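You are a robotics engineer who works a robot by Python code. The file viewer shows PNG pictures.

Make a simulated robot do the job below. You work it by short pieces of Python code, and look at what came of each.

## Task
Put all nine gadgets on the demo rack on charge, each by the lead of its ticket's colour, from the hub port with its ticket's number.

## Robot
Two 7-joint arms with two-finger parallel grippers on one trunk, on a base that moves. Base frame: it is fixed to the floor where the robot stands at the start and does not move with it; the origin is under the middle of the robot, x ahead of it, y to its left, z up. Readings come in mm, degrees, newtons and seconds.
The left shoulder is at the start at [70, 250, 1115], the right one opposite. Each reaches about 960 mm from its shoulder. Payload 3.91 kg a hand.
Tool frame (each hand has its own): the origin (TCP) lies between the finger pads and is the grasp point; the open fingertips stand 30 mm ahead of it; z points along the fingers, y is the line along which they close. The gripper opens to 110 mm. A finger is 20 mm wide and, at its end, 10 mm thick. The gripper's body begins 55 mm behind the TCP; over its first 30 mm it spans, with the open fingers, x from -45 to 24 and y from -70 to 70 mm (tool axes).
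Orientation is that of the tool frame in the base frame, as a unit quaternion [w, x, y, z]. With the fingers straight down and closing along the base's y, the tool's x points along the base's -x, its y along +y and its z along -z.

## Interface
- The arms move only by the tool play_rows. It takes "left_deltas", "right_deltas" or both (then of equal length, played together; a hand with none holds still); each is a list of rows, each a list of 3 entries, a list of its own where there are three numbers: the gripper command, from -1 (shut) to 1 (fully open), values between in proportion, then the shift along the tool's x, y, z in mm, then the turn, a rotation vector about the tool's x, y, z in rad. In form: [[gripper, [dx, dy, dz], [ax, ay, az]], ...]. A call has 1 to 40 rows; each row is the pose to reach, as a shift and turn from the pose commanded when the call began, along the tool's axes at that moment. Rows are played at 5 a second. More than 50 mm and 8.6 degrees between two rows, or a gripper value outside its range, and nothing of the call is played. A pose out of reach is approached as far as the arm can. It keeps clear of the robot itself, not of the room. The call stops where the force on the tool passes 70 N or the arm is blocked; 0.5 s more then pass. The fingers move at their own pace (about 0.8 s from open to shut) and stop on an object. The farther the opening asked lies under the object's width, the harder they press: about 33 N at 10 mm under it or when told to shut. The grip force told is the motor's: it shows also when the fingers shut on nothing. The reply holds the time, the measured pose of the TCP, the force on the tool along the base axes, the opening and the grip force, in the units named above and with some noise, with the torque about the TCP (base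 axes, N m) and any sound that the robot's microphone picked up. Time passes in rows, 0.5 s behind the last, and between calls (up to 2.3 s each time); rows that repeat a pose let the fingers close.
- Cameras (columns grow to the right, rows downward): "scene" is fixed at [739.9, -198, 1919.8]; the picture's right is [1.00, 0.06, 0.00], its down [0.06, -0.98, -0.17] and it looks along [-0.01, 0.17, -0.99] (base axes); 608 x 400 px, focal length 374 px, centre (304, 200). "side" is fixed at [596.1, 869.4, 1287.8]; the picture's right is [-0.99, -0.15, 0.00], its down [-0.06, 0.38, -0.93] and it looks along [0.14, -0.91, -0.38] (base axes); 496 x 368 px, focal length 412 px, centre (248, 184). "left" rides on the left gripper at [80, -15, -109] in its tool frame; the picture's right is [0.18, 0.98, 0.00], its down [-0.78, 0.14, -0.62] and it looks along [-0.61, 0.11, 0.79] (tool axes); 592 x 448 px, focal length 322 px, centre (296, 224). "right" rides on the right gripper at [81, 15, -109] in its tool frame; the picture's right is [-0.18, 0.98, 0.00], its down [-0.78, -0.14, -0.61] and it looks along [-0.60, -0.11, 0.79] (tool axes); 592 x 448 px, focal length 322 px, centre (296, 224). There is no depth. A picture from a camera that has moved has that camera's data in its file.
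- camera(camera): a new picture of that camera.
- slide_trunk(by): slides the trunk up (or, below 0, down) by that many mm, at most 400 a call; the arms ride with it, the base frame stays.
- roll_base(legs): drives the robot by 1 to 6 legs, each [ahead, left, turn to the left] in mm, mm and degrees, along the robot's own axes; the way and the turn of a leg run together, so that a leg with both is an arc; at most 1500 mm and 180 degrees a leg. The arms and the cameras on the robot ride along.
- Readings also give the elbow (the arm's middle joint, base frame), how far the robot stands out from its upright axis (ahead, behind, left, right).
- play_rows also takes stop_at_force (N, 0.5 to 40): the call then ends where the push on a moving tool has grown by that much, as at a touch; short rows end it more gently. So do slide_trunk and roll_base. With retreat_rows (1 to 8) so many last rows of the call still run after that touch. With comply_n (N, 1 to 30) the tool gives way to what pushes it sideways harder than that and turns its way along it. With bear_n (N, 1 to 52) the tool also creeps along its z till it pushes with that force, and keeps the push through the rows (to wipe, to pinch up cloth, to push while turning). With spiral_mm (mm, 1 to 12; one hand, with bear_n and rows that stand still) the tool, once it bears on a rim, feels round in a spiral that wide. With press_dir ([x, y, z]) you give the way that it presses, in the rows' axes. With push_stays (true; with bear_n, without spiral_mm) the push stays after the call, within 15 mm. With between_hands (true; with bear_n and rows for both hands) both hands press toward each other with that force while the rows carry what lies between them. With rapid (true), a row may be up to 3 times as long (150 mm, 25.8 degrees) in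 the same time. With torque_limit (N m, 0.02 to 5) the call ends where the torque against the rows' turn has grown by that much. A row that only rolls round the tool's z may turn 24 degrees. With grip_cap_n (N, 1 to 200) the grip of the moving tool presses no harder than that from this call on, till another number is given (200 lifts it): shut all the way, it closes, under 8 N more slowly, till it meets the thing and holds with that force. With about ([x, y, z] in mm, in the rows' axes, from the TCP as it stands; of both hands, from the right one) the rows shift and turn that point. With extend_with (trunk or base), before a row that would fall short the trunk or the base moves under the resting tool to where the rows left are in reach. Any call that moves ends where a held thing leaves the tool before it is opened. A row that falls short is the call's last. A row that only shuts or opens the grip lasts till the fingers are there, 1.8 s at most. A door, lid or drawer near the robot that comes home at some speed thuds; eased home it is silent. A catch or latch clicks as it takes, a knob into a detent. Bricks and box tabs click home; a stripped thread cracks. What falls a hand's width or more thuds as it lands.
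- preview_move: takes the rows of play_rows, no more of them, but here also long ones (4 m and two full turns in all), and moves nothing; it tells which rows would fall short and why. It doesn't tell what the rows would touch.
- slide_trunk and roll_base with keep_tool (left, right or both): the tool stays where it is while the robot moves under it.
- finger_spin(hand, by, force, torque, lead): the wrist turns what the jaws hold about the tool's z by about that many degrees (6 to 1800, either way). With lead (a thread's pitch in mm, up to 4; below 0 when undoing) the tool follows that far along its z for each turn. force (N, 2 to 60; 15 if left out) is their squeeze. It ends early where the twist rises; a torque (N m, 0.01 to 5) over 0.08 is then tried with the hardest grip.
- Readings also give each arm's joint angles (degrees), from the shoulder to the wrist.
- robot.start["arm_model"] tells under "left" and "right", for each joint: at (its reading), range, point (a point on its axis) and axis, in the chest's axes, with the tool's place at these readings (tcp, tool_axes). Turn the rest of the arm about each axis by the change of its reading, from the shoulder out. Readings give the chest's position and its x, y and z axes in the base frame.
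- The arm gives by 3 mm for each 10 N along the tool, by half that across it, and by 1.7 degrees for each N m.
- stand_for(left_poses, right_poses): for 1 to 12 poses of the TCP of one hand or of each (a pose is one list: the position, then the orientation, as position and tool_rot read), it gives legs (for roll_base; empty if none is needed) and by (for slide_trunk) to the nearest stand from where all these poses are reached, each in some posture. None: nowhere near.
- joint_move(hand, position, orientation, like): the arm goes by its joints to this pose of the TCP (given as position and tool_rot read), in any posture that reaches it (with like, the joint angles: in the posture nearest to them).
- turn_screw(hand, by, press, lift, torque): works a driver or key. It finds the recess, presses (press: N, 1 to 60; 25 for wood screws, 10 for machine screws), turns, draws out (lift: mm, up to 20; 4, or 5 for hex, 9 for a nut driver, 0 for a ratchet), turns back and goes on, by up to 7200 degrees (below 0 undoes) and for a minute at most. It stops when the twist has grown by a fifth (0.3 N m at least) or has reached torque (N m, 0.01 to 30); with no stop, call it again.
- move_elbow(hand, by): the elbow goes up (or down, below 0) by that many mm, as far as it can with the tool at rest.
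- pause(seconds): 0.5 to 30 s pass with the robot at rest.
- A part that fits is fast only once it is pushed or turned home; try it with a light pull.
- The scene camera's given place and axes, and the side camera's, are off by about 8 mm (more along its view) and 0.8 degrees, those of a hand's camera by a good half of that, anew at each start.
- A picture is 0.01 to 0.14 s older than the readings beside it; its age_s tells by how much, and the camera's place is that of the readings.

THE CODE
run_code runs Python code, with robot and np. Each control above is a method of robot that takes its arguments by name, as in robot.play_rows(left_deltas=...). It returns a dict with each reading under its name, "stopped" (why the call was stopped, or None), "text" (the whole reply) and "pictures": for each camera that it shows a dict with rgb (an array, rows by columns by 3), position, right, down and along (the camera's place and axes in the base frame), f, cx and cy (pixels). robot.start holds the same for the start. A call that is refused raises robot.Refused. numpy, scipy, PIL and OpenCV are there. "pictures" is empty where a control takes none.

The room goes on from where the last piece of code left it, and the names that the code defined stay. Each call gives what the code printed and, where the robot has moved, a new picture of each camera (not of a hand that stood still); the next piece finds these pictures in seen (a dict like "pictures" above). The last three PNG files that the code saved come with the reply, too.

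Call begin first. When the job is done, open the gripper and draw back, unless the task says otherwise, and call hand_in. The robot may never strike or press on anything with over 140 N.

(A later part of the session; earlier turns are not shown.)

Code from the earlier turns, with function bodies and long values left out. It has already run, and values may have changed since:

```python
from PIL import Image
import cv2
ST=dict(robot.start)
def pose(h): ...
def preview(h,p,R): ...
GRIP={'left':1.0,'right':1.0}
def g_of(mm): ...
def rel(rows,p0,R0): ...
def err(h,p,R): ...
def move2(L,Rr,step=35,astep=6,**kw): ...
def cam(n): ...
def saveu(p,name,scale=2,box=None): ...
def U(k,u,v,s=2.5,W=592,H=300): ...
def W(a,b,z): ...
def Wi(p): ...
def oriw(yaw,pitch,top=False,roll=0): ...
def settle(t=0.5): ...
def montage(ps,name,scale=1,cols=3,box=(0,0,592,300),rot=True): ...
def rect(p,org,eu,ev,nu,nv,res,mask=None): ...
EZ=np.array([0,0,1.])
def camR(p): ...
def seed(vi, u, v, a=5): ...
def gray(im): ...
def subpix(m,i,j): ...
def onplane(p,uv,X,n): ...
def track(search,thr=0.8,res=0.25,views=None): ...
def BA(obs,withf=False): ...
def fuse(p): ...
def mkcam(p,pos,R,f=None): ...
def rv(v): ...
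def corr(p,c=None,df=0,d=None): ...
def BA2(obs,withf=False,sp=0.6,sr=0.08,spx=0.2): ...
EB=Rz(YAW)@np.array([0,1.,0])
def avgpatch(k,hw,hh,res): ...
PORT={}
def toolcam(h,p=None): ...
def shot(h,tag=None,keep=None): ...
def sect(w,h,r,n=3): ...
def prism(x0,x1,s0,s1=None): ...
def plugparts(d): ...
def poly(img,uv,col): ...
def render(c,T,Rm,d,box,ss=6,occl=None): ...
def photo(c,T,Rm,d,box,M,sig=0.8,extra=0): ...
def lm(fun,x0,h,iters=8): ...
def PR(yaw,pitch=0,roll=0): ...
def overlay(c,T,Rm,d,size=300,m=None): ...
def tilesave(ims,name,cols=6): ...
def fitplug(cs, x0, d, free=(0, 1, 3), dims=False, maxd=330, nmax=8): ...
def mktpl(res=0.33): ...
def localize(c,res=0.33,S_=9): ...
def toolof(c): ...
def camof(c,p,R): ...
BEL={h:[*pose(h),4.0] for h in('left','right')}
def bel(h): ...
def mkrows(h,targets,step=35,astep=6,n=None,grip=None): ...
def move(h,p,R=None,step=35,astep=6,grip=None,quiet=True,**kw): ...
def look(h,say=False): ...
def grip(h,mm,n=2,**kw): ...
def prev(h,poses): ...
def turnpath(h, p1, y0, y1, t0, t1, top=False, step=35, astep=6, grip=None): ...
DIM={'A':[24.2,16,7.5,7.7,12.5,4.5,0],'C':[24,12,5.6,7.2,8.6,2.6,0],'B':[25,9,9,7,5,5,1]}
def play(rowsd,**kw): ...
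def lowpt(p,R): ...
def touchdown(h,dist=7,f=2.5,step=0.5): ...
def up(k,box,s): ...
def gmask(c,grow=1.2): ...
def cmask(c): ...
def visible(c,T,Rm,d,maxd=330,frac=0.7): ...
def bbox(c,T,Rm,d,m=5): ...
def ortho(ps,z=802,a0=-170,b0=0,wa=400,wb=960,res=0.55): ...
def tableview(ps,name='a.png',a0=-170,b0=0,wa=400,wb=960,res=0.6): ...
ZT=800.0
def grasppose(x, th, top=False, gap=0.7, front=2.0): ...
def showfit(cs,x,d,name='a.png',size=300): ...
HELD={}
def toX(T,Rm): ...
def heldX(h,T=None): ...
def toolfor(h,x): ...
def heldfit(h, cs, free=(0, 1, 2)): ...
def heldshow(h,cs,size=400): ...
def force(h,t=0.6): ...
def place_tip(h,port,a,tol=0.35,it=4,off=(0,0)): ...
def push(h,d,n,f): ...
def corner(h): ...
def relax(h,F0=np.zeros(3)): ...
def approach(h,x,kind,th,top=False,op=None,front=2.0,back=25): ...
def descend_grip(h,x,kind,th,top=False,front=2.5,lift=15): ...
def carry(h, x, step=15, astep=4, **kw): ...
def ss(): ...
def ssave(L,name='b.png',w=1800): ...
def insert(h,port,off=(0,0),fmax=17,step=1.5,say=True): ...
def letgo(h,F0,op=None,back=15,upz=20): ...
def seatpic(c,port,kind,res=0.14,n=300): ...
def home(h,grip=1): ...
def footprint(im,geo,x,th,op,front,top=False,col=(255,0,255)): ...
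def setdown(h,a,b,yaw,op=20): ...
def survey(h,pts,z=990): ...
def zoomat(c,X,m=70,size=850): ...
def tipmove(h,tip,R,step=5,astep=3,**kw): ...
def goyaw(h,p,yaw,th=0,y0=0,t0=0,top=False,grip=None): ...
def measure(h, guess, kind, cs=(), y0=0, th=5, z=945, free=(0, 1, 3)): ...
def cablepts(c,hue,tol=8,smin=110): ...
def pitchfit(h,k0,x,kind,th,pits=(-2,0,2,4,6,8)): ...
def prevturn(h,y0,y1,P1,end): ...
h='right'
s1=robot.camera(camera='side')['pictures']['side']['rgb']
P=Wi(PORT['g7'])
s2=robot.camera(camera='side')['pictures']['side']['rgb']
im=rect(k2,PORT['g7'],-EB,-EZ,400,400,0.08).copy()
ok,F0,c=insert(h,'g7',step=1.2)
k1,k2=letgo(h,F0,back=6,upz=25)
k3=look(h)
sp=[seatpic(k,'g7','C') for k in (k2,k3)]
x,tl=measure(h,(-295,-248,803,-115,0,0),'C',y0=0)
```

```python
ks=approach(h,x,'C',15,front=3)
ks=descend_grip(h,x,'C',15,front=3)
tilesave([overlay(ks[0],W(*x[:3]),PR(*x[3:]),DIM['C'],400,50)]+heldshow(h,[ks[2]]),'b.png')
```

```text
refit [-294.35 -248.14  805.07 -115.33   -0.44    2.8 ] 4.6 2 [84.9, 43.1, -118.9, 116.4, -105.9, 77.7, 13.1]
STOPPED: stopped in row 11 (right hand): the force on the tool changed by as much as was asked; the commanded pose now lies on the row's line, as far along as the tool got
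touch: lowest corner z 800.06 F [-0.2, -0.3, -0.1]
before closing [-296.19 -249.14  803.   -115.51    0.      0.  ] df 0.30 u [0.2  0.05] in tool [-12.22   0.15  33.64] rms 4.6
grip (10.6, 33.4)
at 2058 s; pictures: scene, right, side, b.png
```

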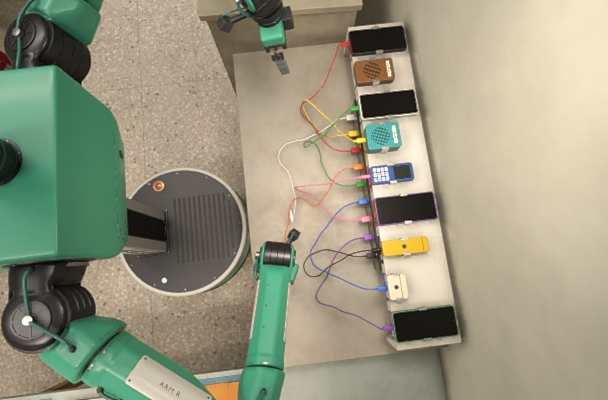

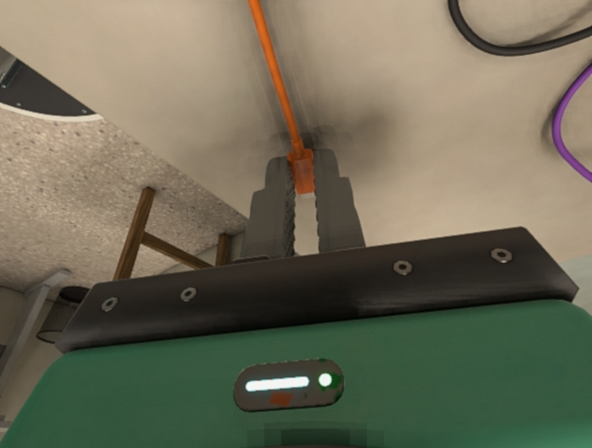

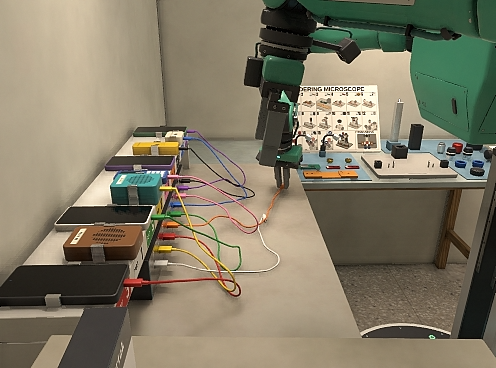

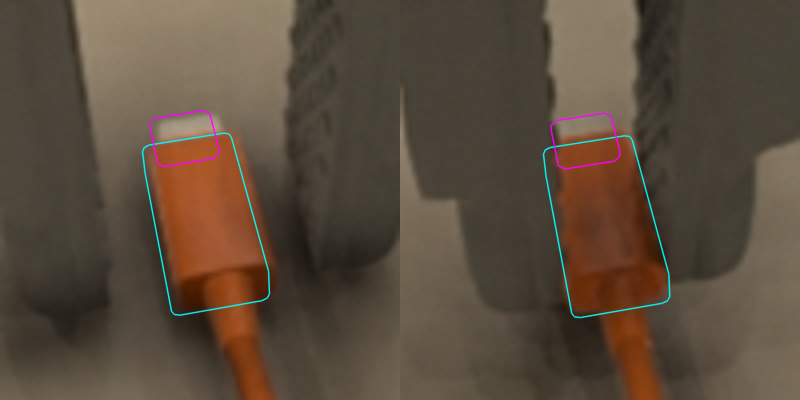

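```python
carry(h,(-280,-170,960,-105,0,0),step=14,stop_at_force=6);look(h)
carry(h,(-220,-130,1060,-60,0,0),step=14,stop_at_force=6);look(h)
s1=robot.camera(camera='side')['pictures']['side']['rgb']
carry(h,(-110,-170,1050,0,0,0),step=14,stop_at_force=6);k2=look(h)
r=robot.camera(camera='side');s2=r['pictures']['side']['rgb']
Image.fromarray(np.hstack([s1[80:280,120:320],s2[80:280,120:320]])).resize((1500,750),Image.LANCZOS).save('a.png')
s3=robot.camera(camera='scene')['pictures']['scene']['rgb']
Image.fromarray(s3[110:290,240:420]).resize((900,900),Image.LANCZOS).save('b.png')
```

```text
at 2077 s; pictures: scene, right, side, a.png, b.png
```

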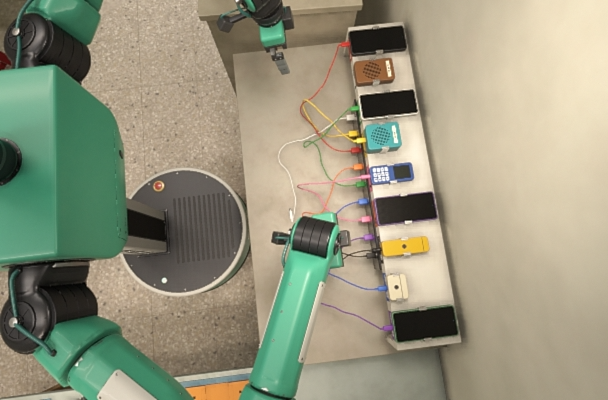

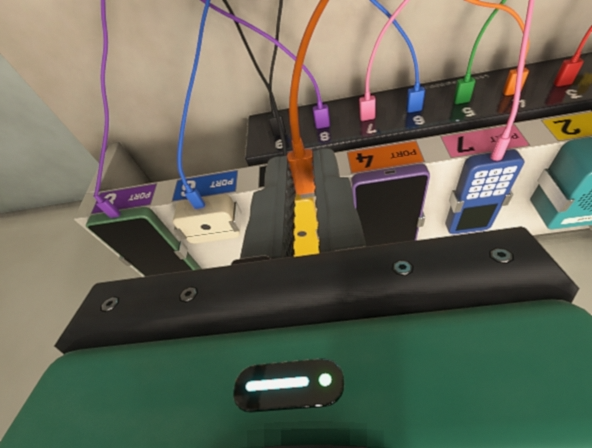

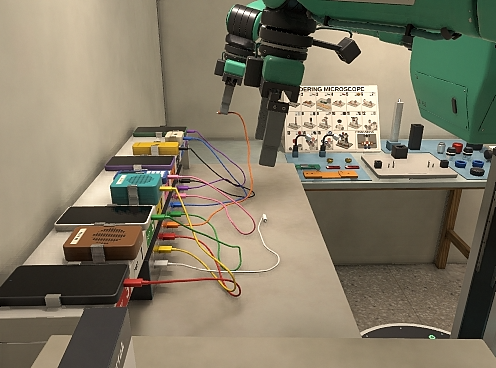

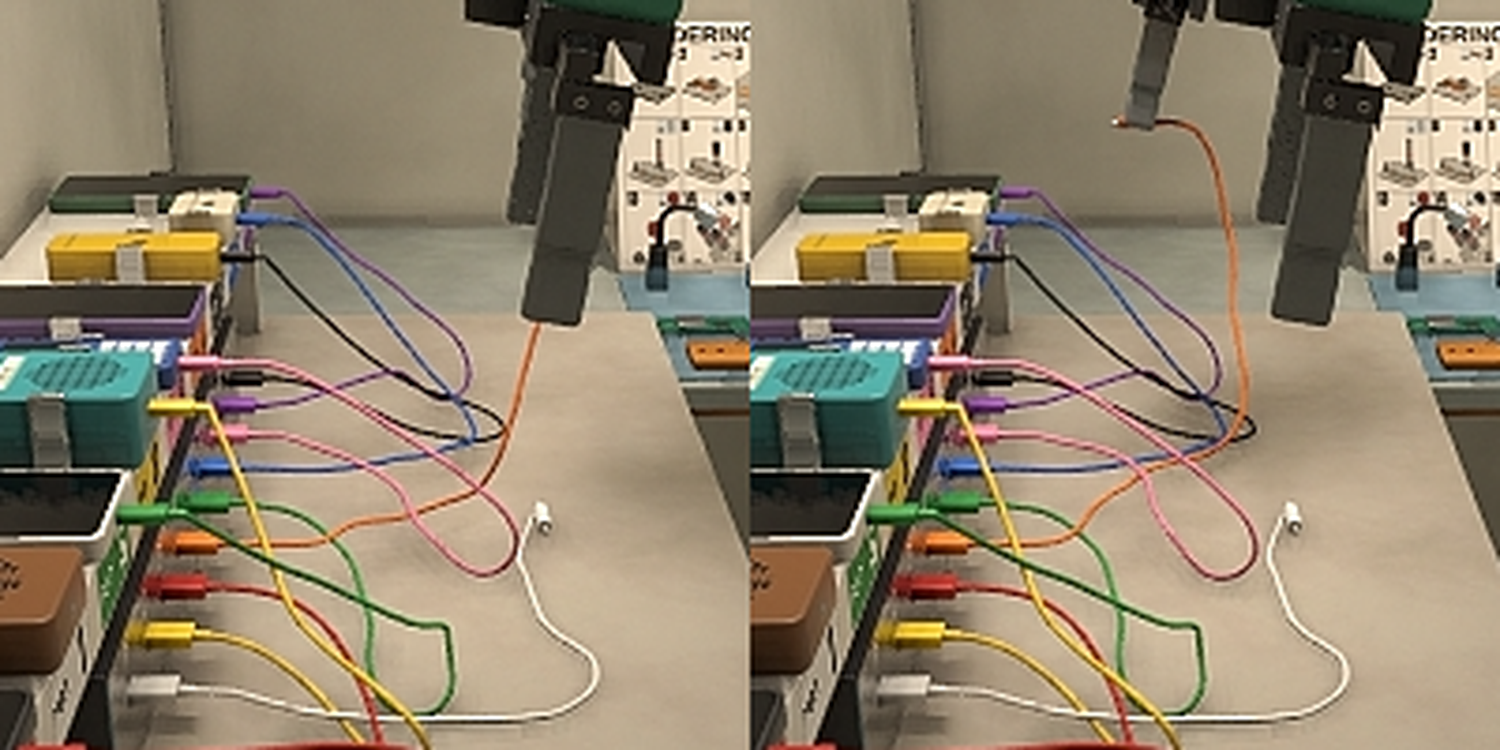

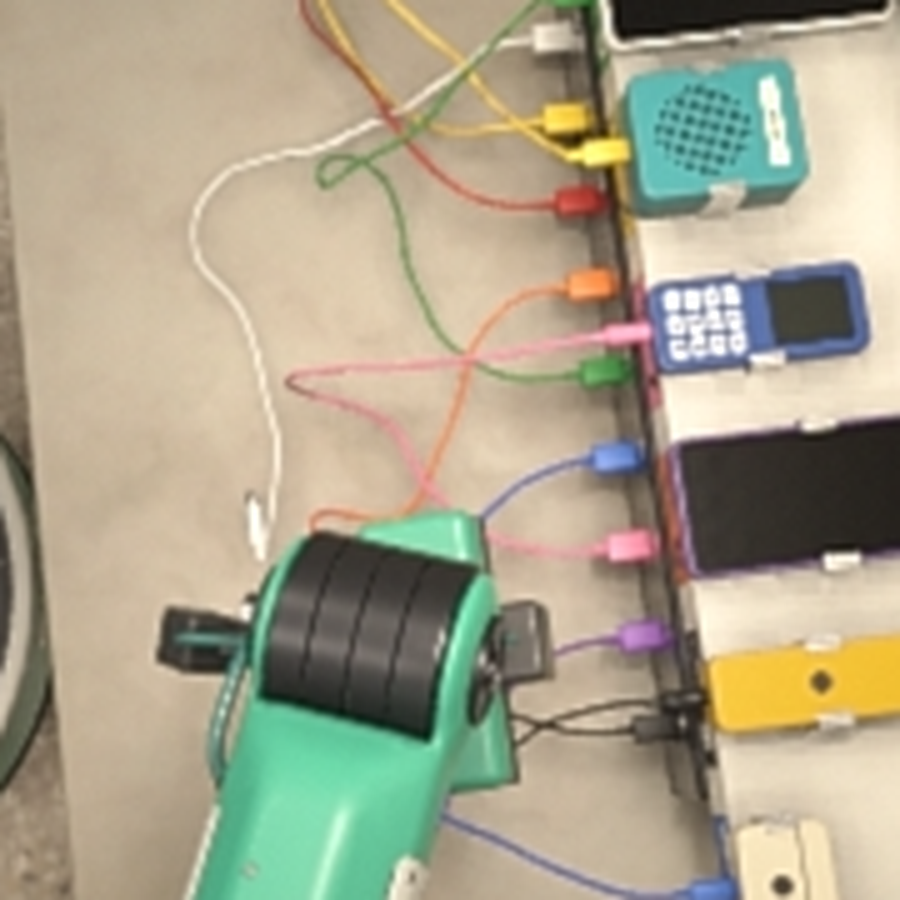

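```python
P=Wi(PORT['g5']);print(P)
carry(h,(-65,P[1],P[2]+30,0,0,0),step=12,stop_at_force=6);k1=look(h)
carry(h,(-30,P[1],P[2]+1,0,0,0),step=6,stop_at_force=6);k2=look(h)
print(heldX(h),k2['nloc'],ST[h+'_force'])
im=rect(k2,PORT['g5'],-EB,-EZ,400,400,0.08).copy();cv2.drawMarker(im,(200,200),(0,255,255),cv2.MARKER_CROSS,60,1)
t0=heldshow(h,[k2],400)
ok,F0,c=insert(h,'g5',step=1.2)
tilesave([im]+t0+heldshow(h,[c],400),'b.png')
```

```text
[  0.12 -98.11 941.68]
[-29.69 -98.21 943.34  -0.29   0.36   0.12] 8 [0.5, -0.1, -0.2]
at [-10.82  -0.19   0.11   0.24   0.21   0.01] n 7
SOUND heard snap
a -10.1 (0.4 0.2) F -2 1 -0 n7 | a -9.1 (0.2 0.2) F -0 1 -0 n7 | a -7.9 (0.3 0.3) F 0 1 0 n7 | a -6.2 (0.0 1.0) F -3 2 0 n7 | a -5.6 (0.8 -0.3) F -2 0 -1 n7 | a -5.3 (0.8 -0.3) F -6 1 -2 n7 | a -4.7 (0.6 -0.2) F -8 2 -4 n7 | a -3.9 (0.4 -0.2) F -8 -1 -1 n7 | a -3.0 (0.2 -0.2) F -10 -1 -1 n7 | a -2.5 (0.1 -0.2) F -11 -0 -2 n7 | a -0.1 (0.1 -0.3) F -7 -0 -2 n7 snap | a 0.4 (0.1 -0.4) F -11 -2 -2 n7 | a 0.4 (0.1 -0.3) F -14 -1 -2 n7 | a 0.4 (0.1 -0.3) F -15 -1 -1 n7 | a 0.4 (0.1 -0.3) F -20 -2 1 n7
IN snap True corner -2.5
at 2119 s; pictures: scene, right, side, b.png
```

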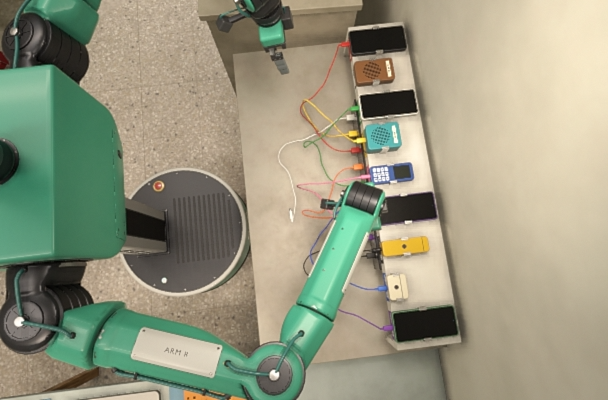

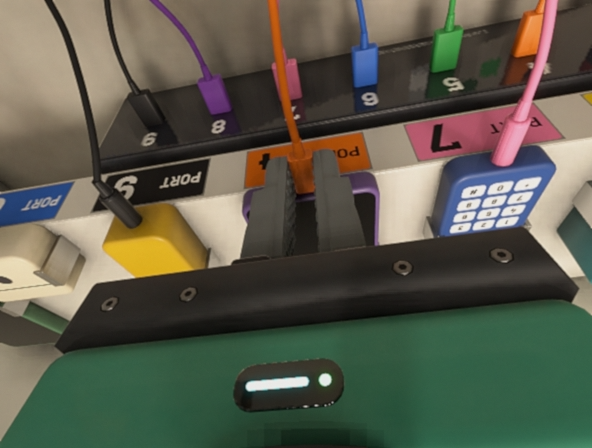

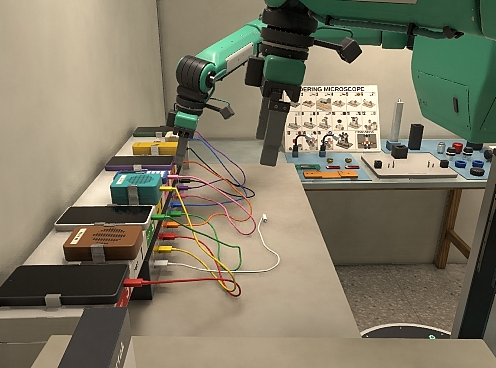

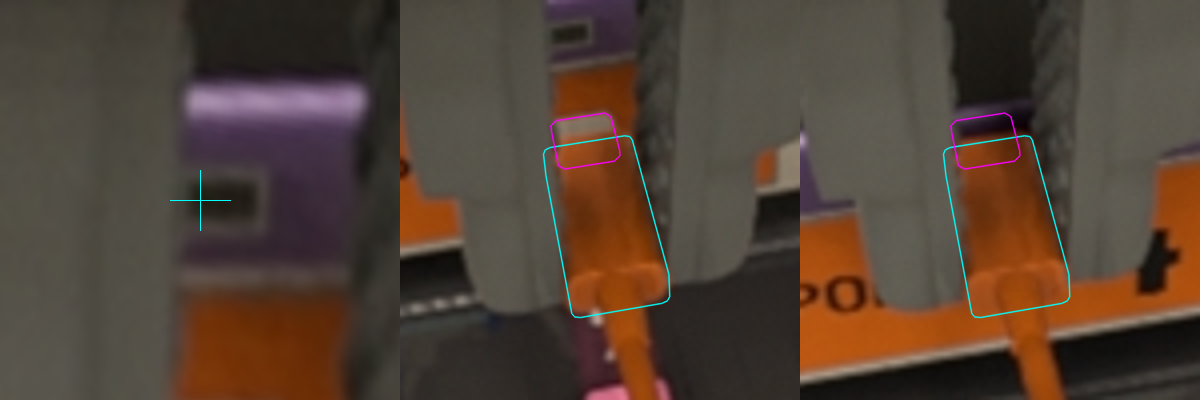

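```python
k1,k2=letgo(h,F0,back=6,upz=25)
move(h,W(-75,-98,1050),oriw(0,3),grip=1);k3=look(h)
sp=[seatpic(k,'g5','C') for k in (k2,k3)]
move(h,W(-180,-300,1120),oriw(0,10),grip=1)
move(h,W(-240,-480,1150),oriw(0,15),grip=1)
h='left'
move(h,W(-230,0,1060),oriw(0,0),grip=1);look(h)
x,tl=measure(h,(-221,-45,804.5,95,0,0),'B',y0=0,z=975)
c=look(h)
geo=(-220,-55,90,110,0.15)
im=np.ascontiguousarray(ortho([c],803,*geo));footprint(im,geo,x,15,16,3);Image.fromarray(im).save('a.png')
tilesave(sp+tl,'b.png')
```

```text
relaxed [-1.85 -0.69 -2.7 ] [  0.55 -97.97 941.31   0.16   0.01  -0.12]
not visible
plug [-224.69  -49.08  804.5    92.72    0.      0.  ] rms 5.1 1
at 2141 s; pictures: scene, right, left, side, a.png, b.png
```

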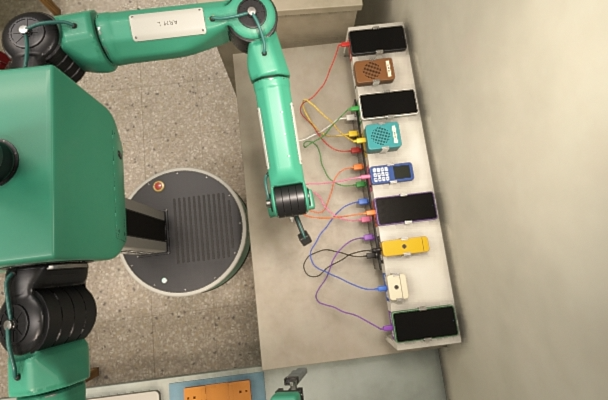

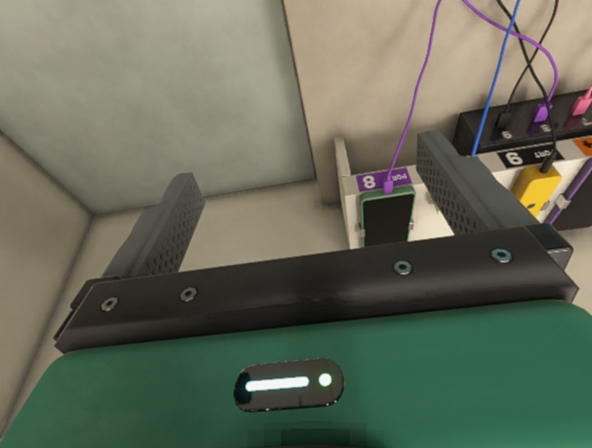

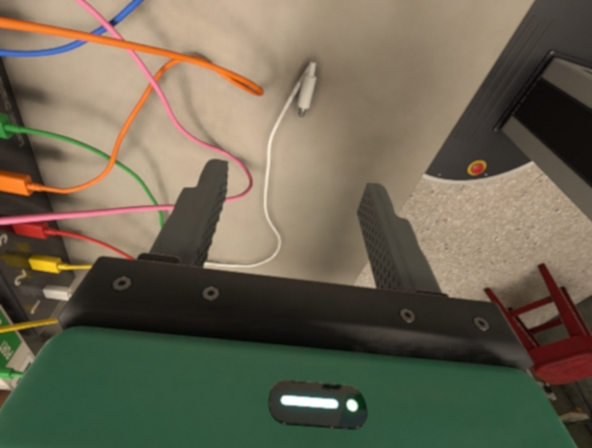

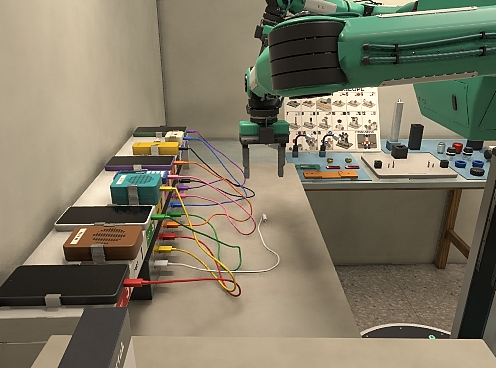

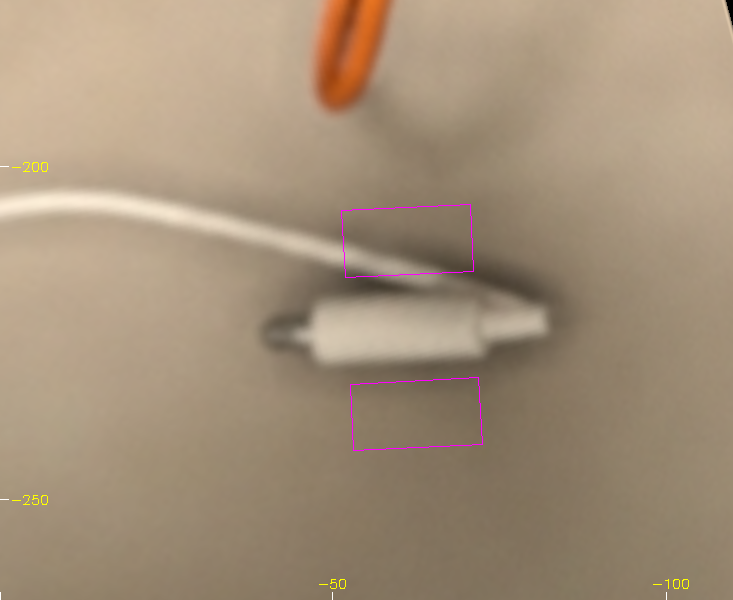

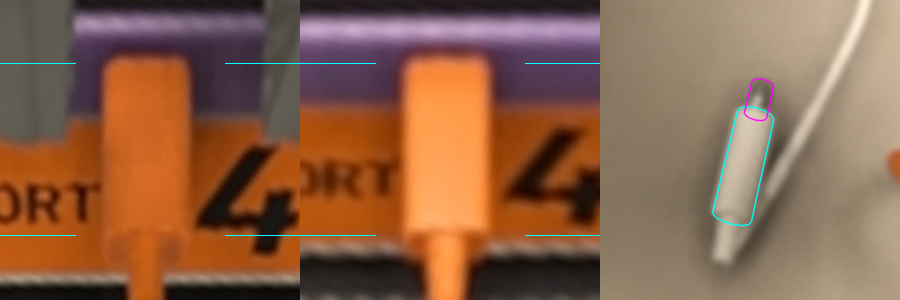

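```python
fw=PR(x[3])[:,0];rt=-PR(x[3])[:,1]
p,R=grasppose(x,15,front=-36)
move(h,p+EZ*70-fw*35,R,grip=g_of(16),stop_at_force=None) if False else move(h,p+EZ*70-fw*35,R,grip=g_of(16));c1=look(h)
move(h,p+EZ*25-rt*5-fw*15,R,step=12);c2=look(h)
x,d,cs2,rms=fitplug([c1,c2],x,DIM['B'],(0,1,3),nmax=4);print(x,rms)
fw=PR(x[3])[:,0];rt=-PR(x[3])[:,1]
p,R=grasppose(x,15,front=-36)
move(h,p+EZ*8-rt*5,R,step=6);c3=look(h)
tilesave([overlay(k,W(*x[:3]),PR(*x[3:]),d,400,60) for k in (c1,c2,c3)],'b.png')
Image.fromarray(c3['rgb'][40:280,150:450]).resize((1200,960),Image.LANCZOS).save('a.png')
```

```text
[-224.43  -49.32  804.5    92.64    0.      0.  ] 4.829204776381615
at 2146 s; pictures: scene, left, side, b.png, a.png
```

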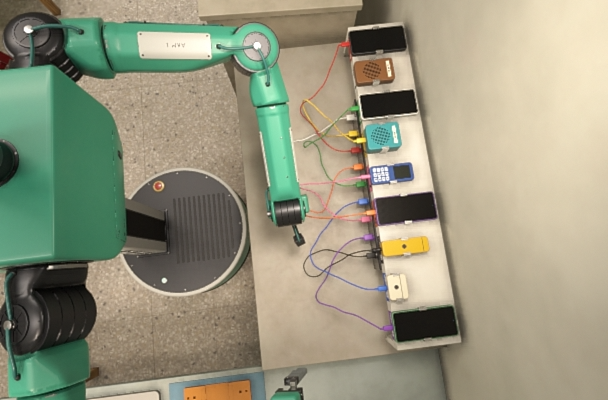

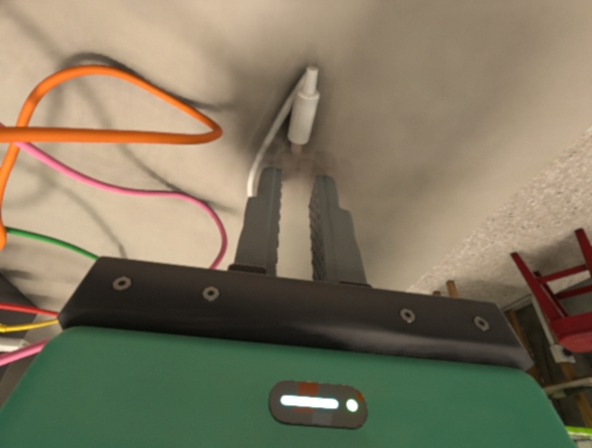

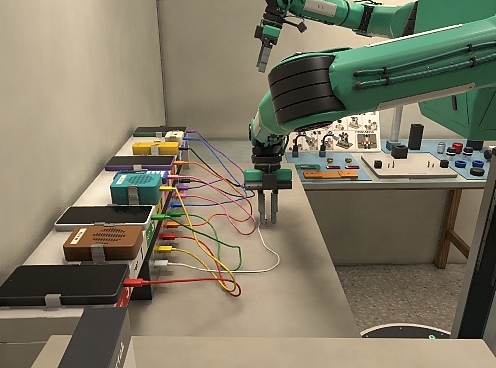

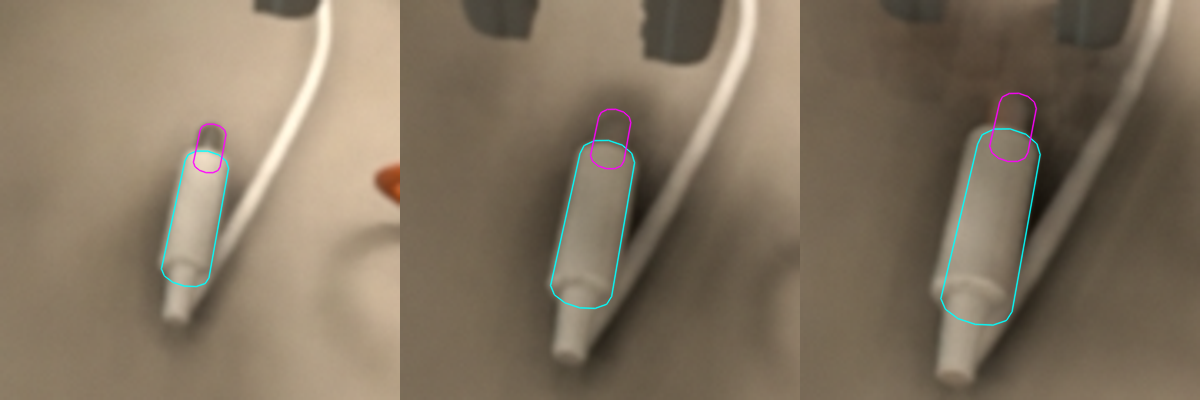

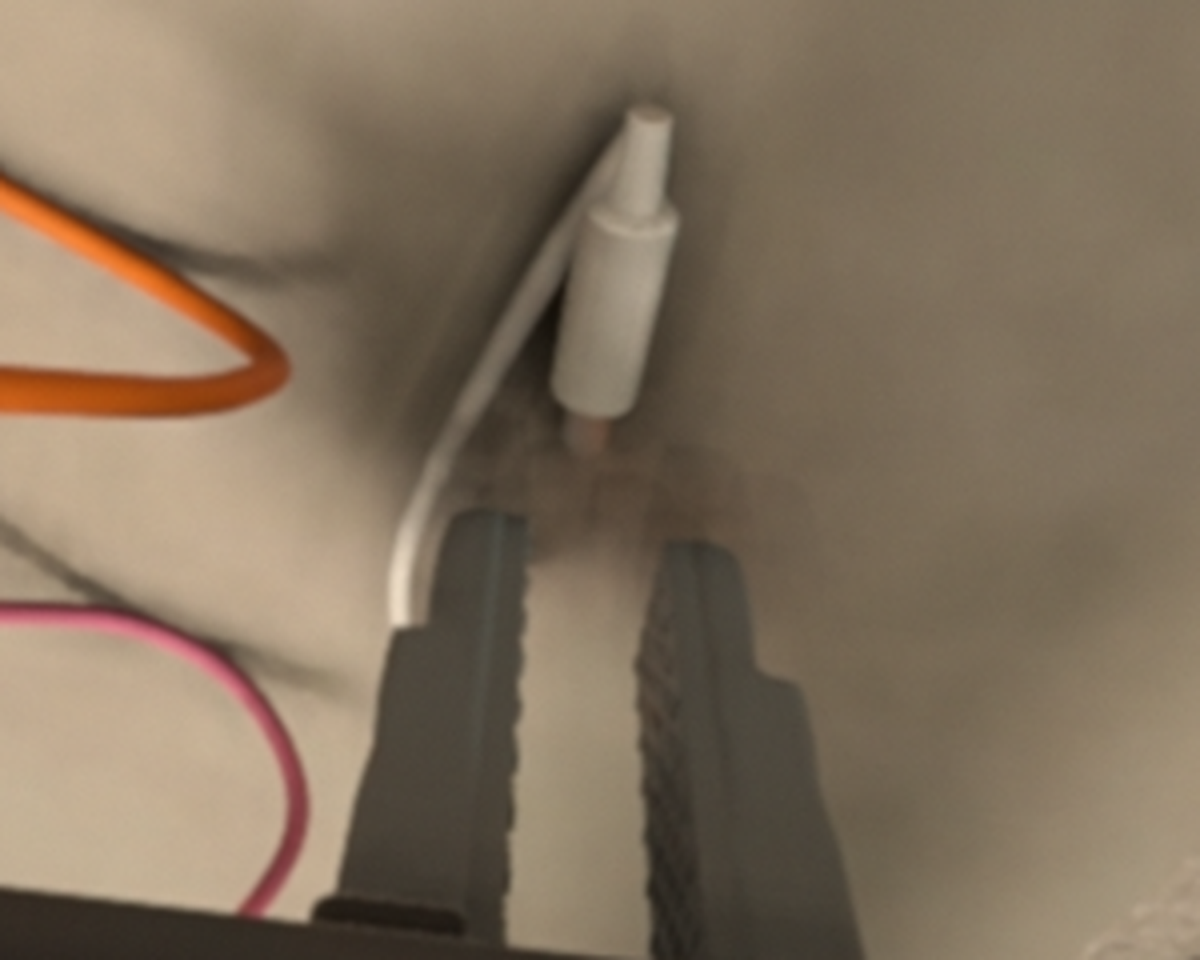

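```python
move(h,p+EZ*2.2-rt*5,R,step=3);look(h)
for t in range(3):
    r=touchdown(h,5,3,0.4)
    if lowpt(*bel(h))<801.2: break
assert lowpt(*bel(h))<802
pb,Rb=bel(h)
if r['stopped']: pb[2]+=0.7*(ZT+0.15-lowpt(pb,Rb));BEL[h][0]=pb;BEL[h][2]=0.08
move(h,p-rt*5,R);look(h)
move(h,p-rt*0.8,R,step=1.5);k1=look(h)
p,R=grasppose(x,15,front=-9)
move(h,p-rt*0.8,R,step=2,stop_at_force=5);k2=look(h)
Image.fromarray(np.hstack([k['rgb'][20:260,200:400] for k in (k1,k2)])).resize((1400,840),Image.LANCZOS).save('a.png')
tilesave([overlay(k,W(*x[:3]),PR(*x[3:]),DIM['B'],400,45) for k in (k1,k2)],'b.png')
```

```text
STOPPED: stopped in row 12 (left hand): the force on the tool changed by as much as was asked; the commanded pose now lies on the row's line, as far along as the tool got
touch: lowest corner z 800.60 F [0.8, -0.2, 0.1]
at 2157 s; pictures: scene, left, side, a.png, b.png
```

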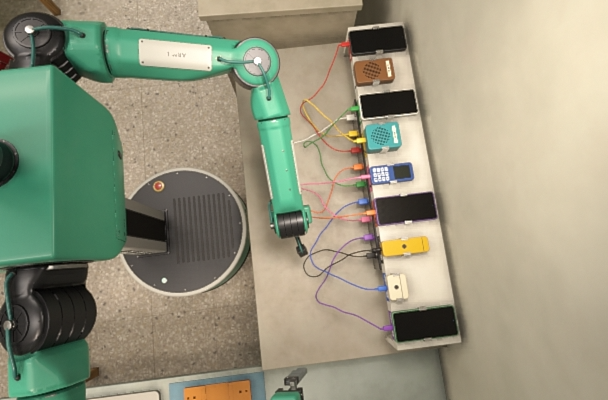

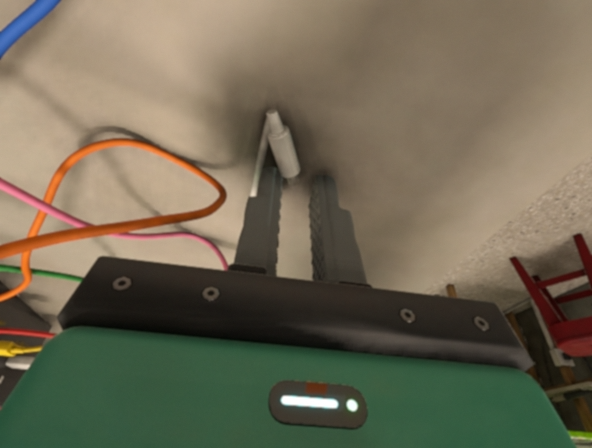

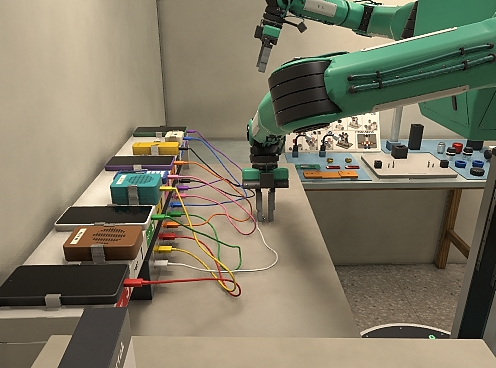

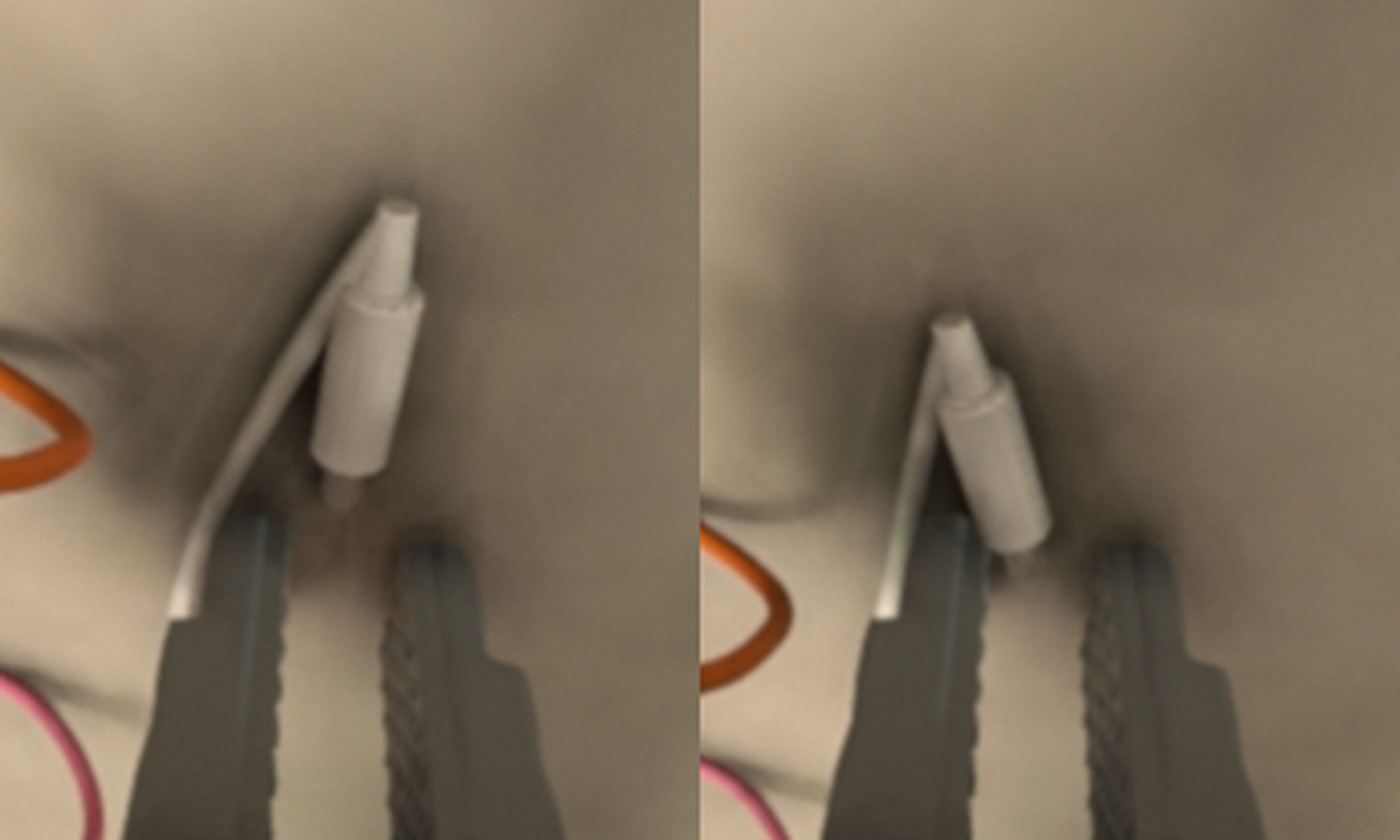

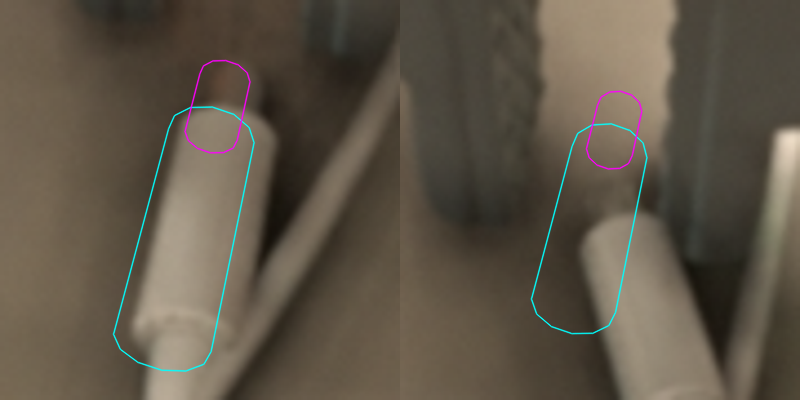

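```python
def pix2plane(c,u,v,z):
    d=c['along']+c['right']*(u-c['cx'])/c['f']+c['down']*(v-c['cy'])/c['f'];t=(z-c['position'][2])/d[2];return c['position']+d*t
Q=pix2plane(k2,272,112,805.5);Fp=pix2plane(k2,290.5,173,804.5);print(Wi(Q),Wi(Fp))
from scipy.spatial.transform import Rotation as Rot
pb,Rb=bel(h);pb=pb.copy();pb[2]=p[2];Rb=R
def swing(ang,pull=0):
    M=Rot.from_euler('z',ang,degrees=True).as_matrix();v=pb-Q;u=np.r_[v[:2],0];u/=np.linalg.norm(u)
    return Q+M@(v-u*pull),M@Rb
rows=[(GRIP[h],*swing(a,min(a/30,1)*4)) for a in np.arange(3,31,3)]
r=play({h:rows},stop_at_force=5);k3=look(h);print(lowpt(*bel(h)),ST[h+'_joint angles'])
rows=[(GRIP[h],*swing(a,4)) for a in np.arange(33,58,3)]
r=play({h:rows},stop_at_force=5);k4=look(h);print(lowpt(*bel(h)),ST[h+'_joint angles'])
Image.fromarray(np.hstack([k['rgb'][20:260,200:400] for k in (k3,k4)])).resize((1400,840),Image.LANCZOS).save('a.png')
```

```text
[-206.    -94.35  805.5 ] [-220.07  -62.08  804.5 ]
800.9084835565399 [75.3, -1.1, -108.2, 78.7, -95.1, 83.8, 24.9]
800.970455784603 [73.0, -0.6, -104.6, 77.2, -92.6, 82.0, 49.0]
at 2163 s; pictures: scene, left, side, a.png
```

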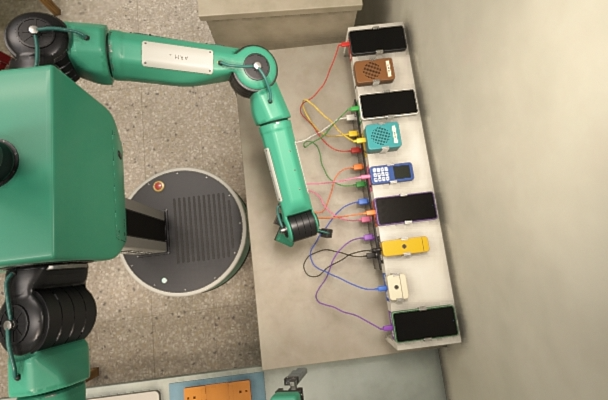

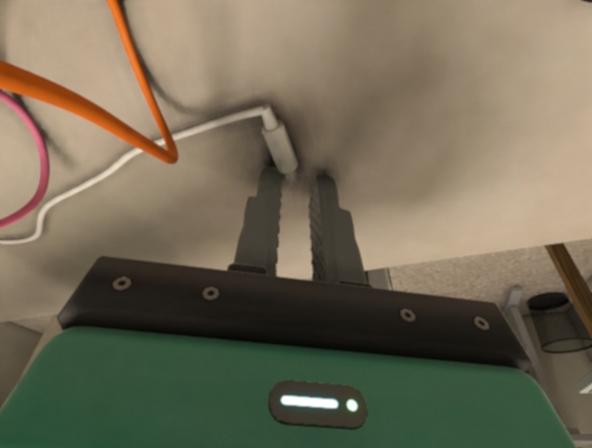

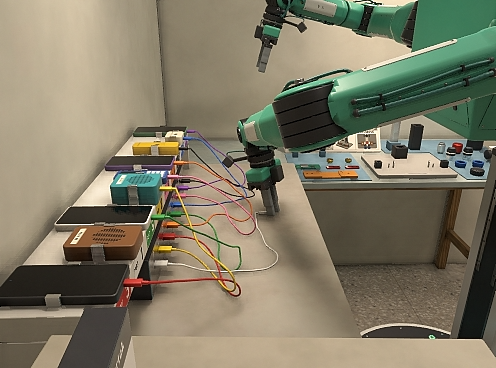

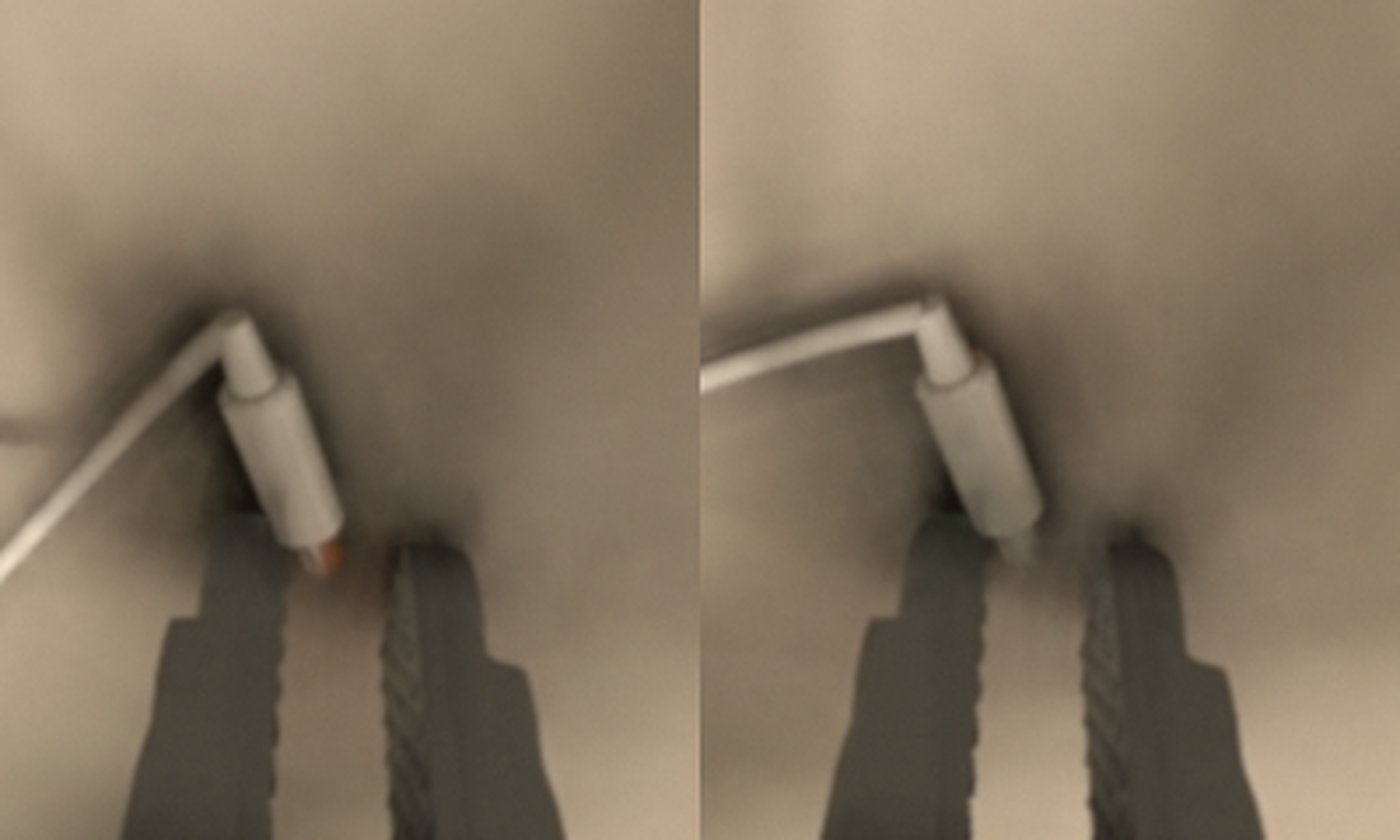

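```python
Q2=Wi(pix2plane(k4,267,108,805));F2=Wi(pix2plane(k4,288.5,169,804.5));yw=np.degrees(np.arctan2(F2[1]-Q2[1],F2[0]-Q2[0]))%360;print(Q2,F2,yw)
pb,Rb=bel(h);fwh=PR(150)[:,0]
move(h,pb+fwh*8+EZ*2,step=3);pb,Rb=bel(h);move(h,pb+EZ*30,step=8);move(h,pb+EZ*120,step=25);look(h)
x=np.array([F2[0],F2[1],804.5,yw,0,0]);fw=PR(yw)[:,0]
move(h,W(x[0],x[1],950)-fw*15,oriw(yw,5),grip=g_of(70));c1=look(h)
x,d,cs2,rms=fitplug([c1],x,DIM['B'],(0,1,3),nmax=3);fw=PR(x[3])[:,0]
move(h,W(x[0],x[1],915)-fw*10,oriw(x[3],5));c2=look(h)
x,d,cs2,rms=fitplug([c1,c2],x,DIM['B'],(0,1,3),nmax=4);print(x,rms,ST[h+'_joint angles'])
tilesave([overlay(c,W(*x[:3]),PR(*x[3:]),d,400,45) for c in cs2],'b.png')
geo=(-225,-85,90,110,0.15)
im=np.ascontiguousarray(ortho([c2],803,*geo));footprint(im,geo,x,15,21,3);Image.fromarray(im).save('a.png')
```

```text
[-200.28  -92.52  805.  ] [-234.47  -88.24  804.5 ] 172.85806400358825
[-234.3   -89.48  804.5   174.96    0.      0.  ] 5.131887765081719 [79.5, 5.0, -99.9, 88.5, -95.5, 79.7, 79.0]
at 2170 s; pictures: scene, left, side, b.png, a.png
```

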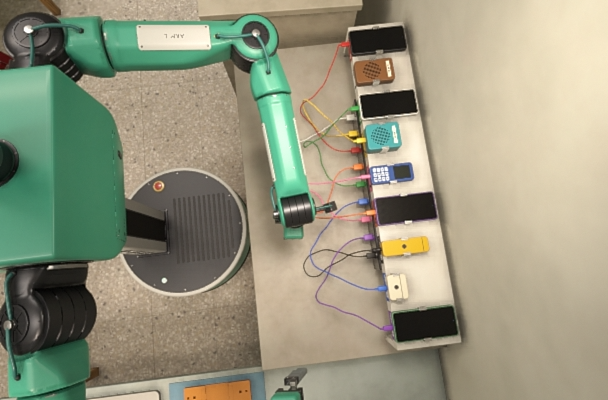

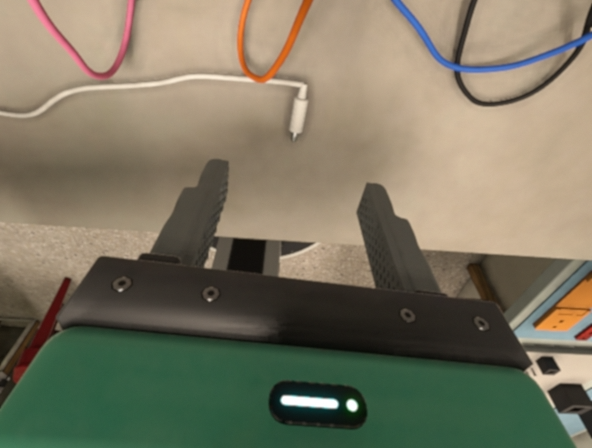

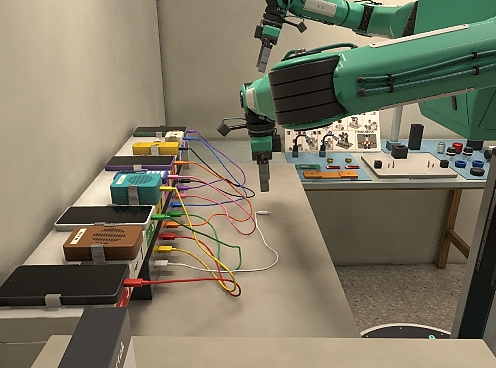

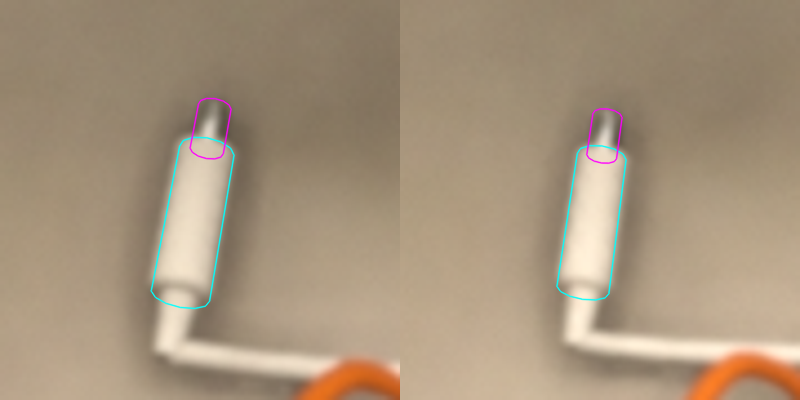

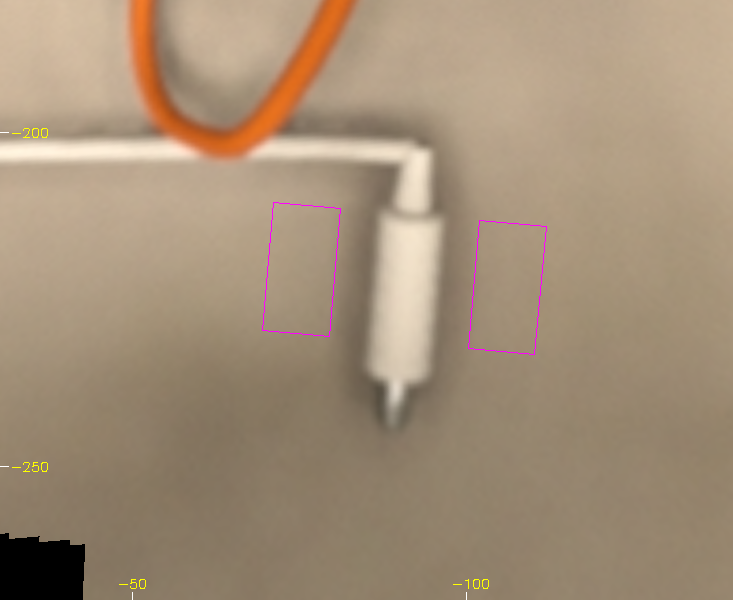

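```python
ks=approach(h,x,'B',15,front=3,op=20,back=12)
ks=descend_grip(h,x,'B',15,front=3,lift=6)
tilesave([overlay(ks[0],W(*x[:3]),PR(*x[3:]),DIM['B'],400,50)]+heldshow(h,[ks[2]]),'b.png')
```

```text
refit [-208.29  -88.18  829.76  177.57  -13.77  154.36] 8.6 2 [73.4, 1.9, -100.3, 75.2, -89.6, 80.8, 68.3]
STOPPED: stopped in row 11 (left hand): the force on the tool changed by as much as was asked; the commanded pose now lies on the row's line, as far along as the tool got
touch: lowest corner z 799.75 F [-1.6, -0.8, -0.2]
before closing [-230.04  -89.76  804.5   171.58    0.      0.  ] df -4.27 u [-2.77 -0.73] in tool [-9.75 -0.34 31.84] rms 14.6
grip (8.6, 32.9)
at 2183 s; pictures: scene, left, side, b.png
```

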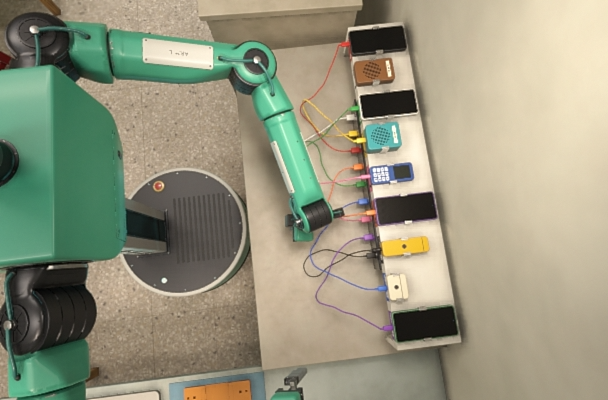

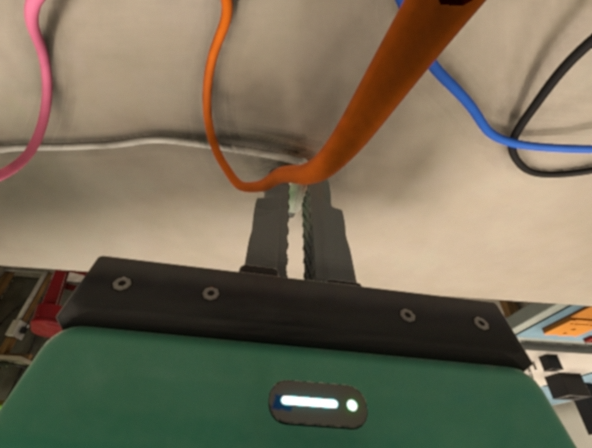

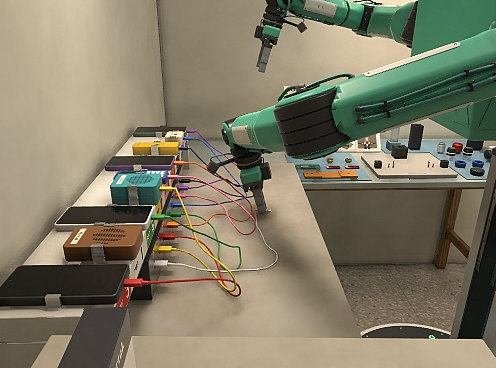

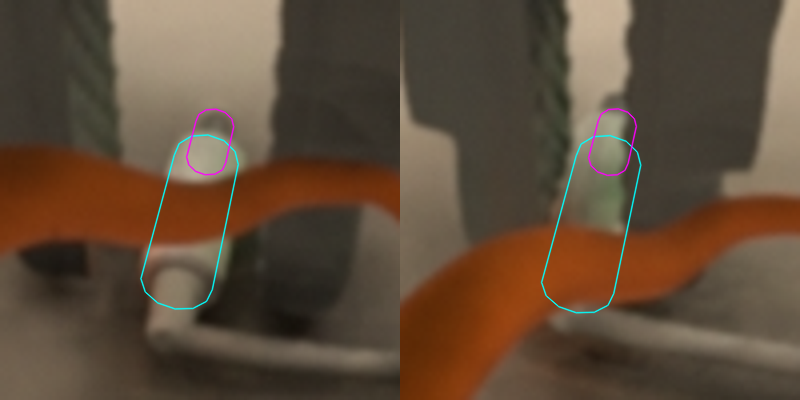

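```python
pb,Rb=ks[0]['T'];t=Rb.T@(W(x[0],x[1],804.5)-pb);print(t);t[1]=0
HELD[h]=(t,HELD[h][1],'B')
carry(h,(-285,-60,835,175,0,0),step=8,y0=175,stop_at_force=6);k1=look(h)
carry(h,(-290,20,940,160,0,0),step=14,y0=175,stop_at_force=6);k2=look(h)
tilesave(heldshow(h,[k2],500),'b.png')
print(ST[h+'_joint angles'])
```

```text
[-12.62  -0.34  31.86]
[83.1, 18.3, -97.4, 104.0, -85.4, 88.4, 65.7]
at 2193 s; pictures: scene, left, side, b.png
```

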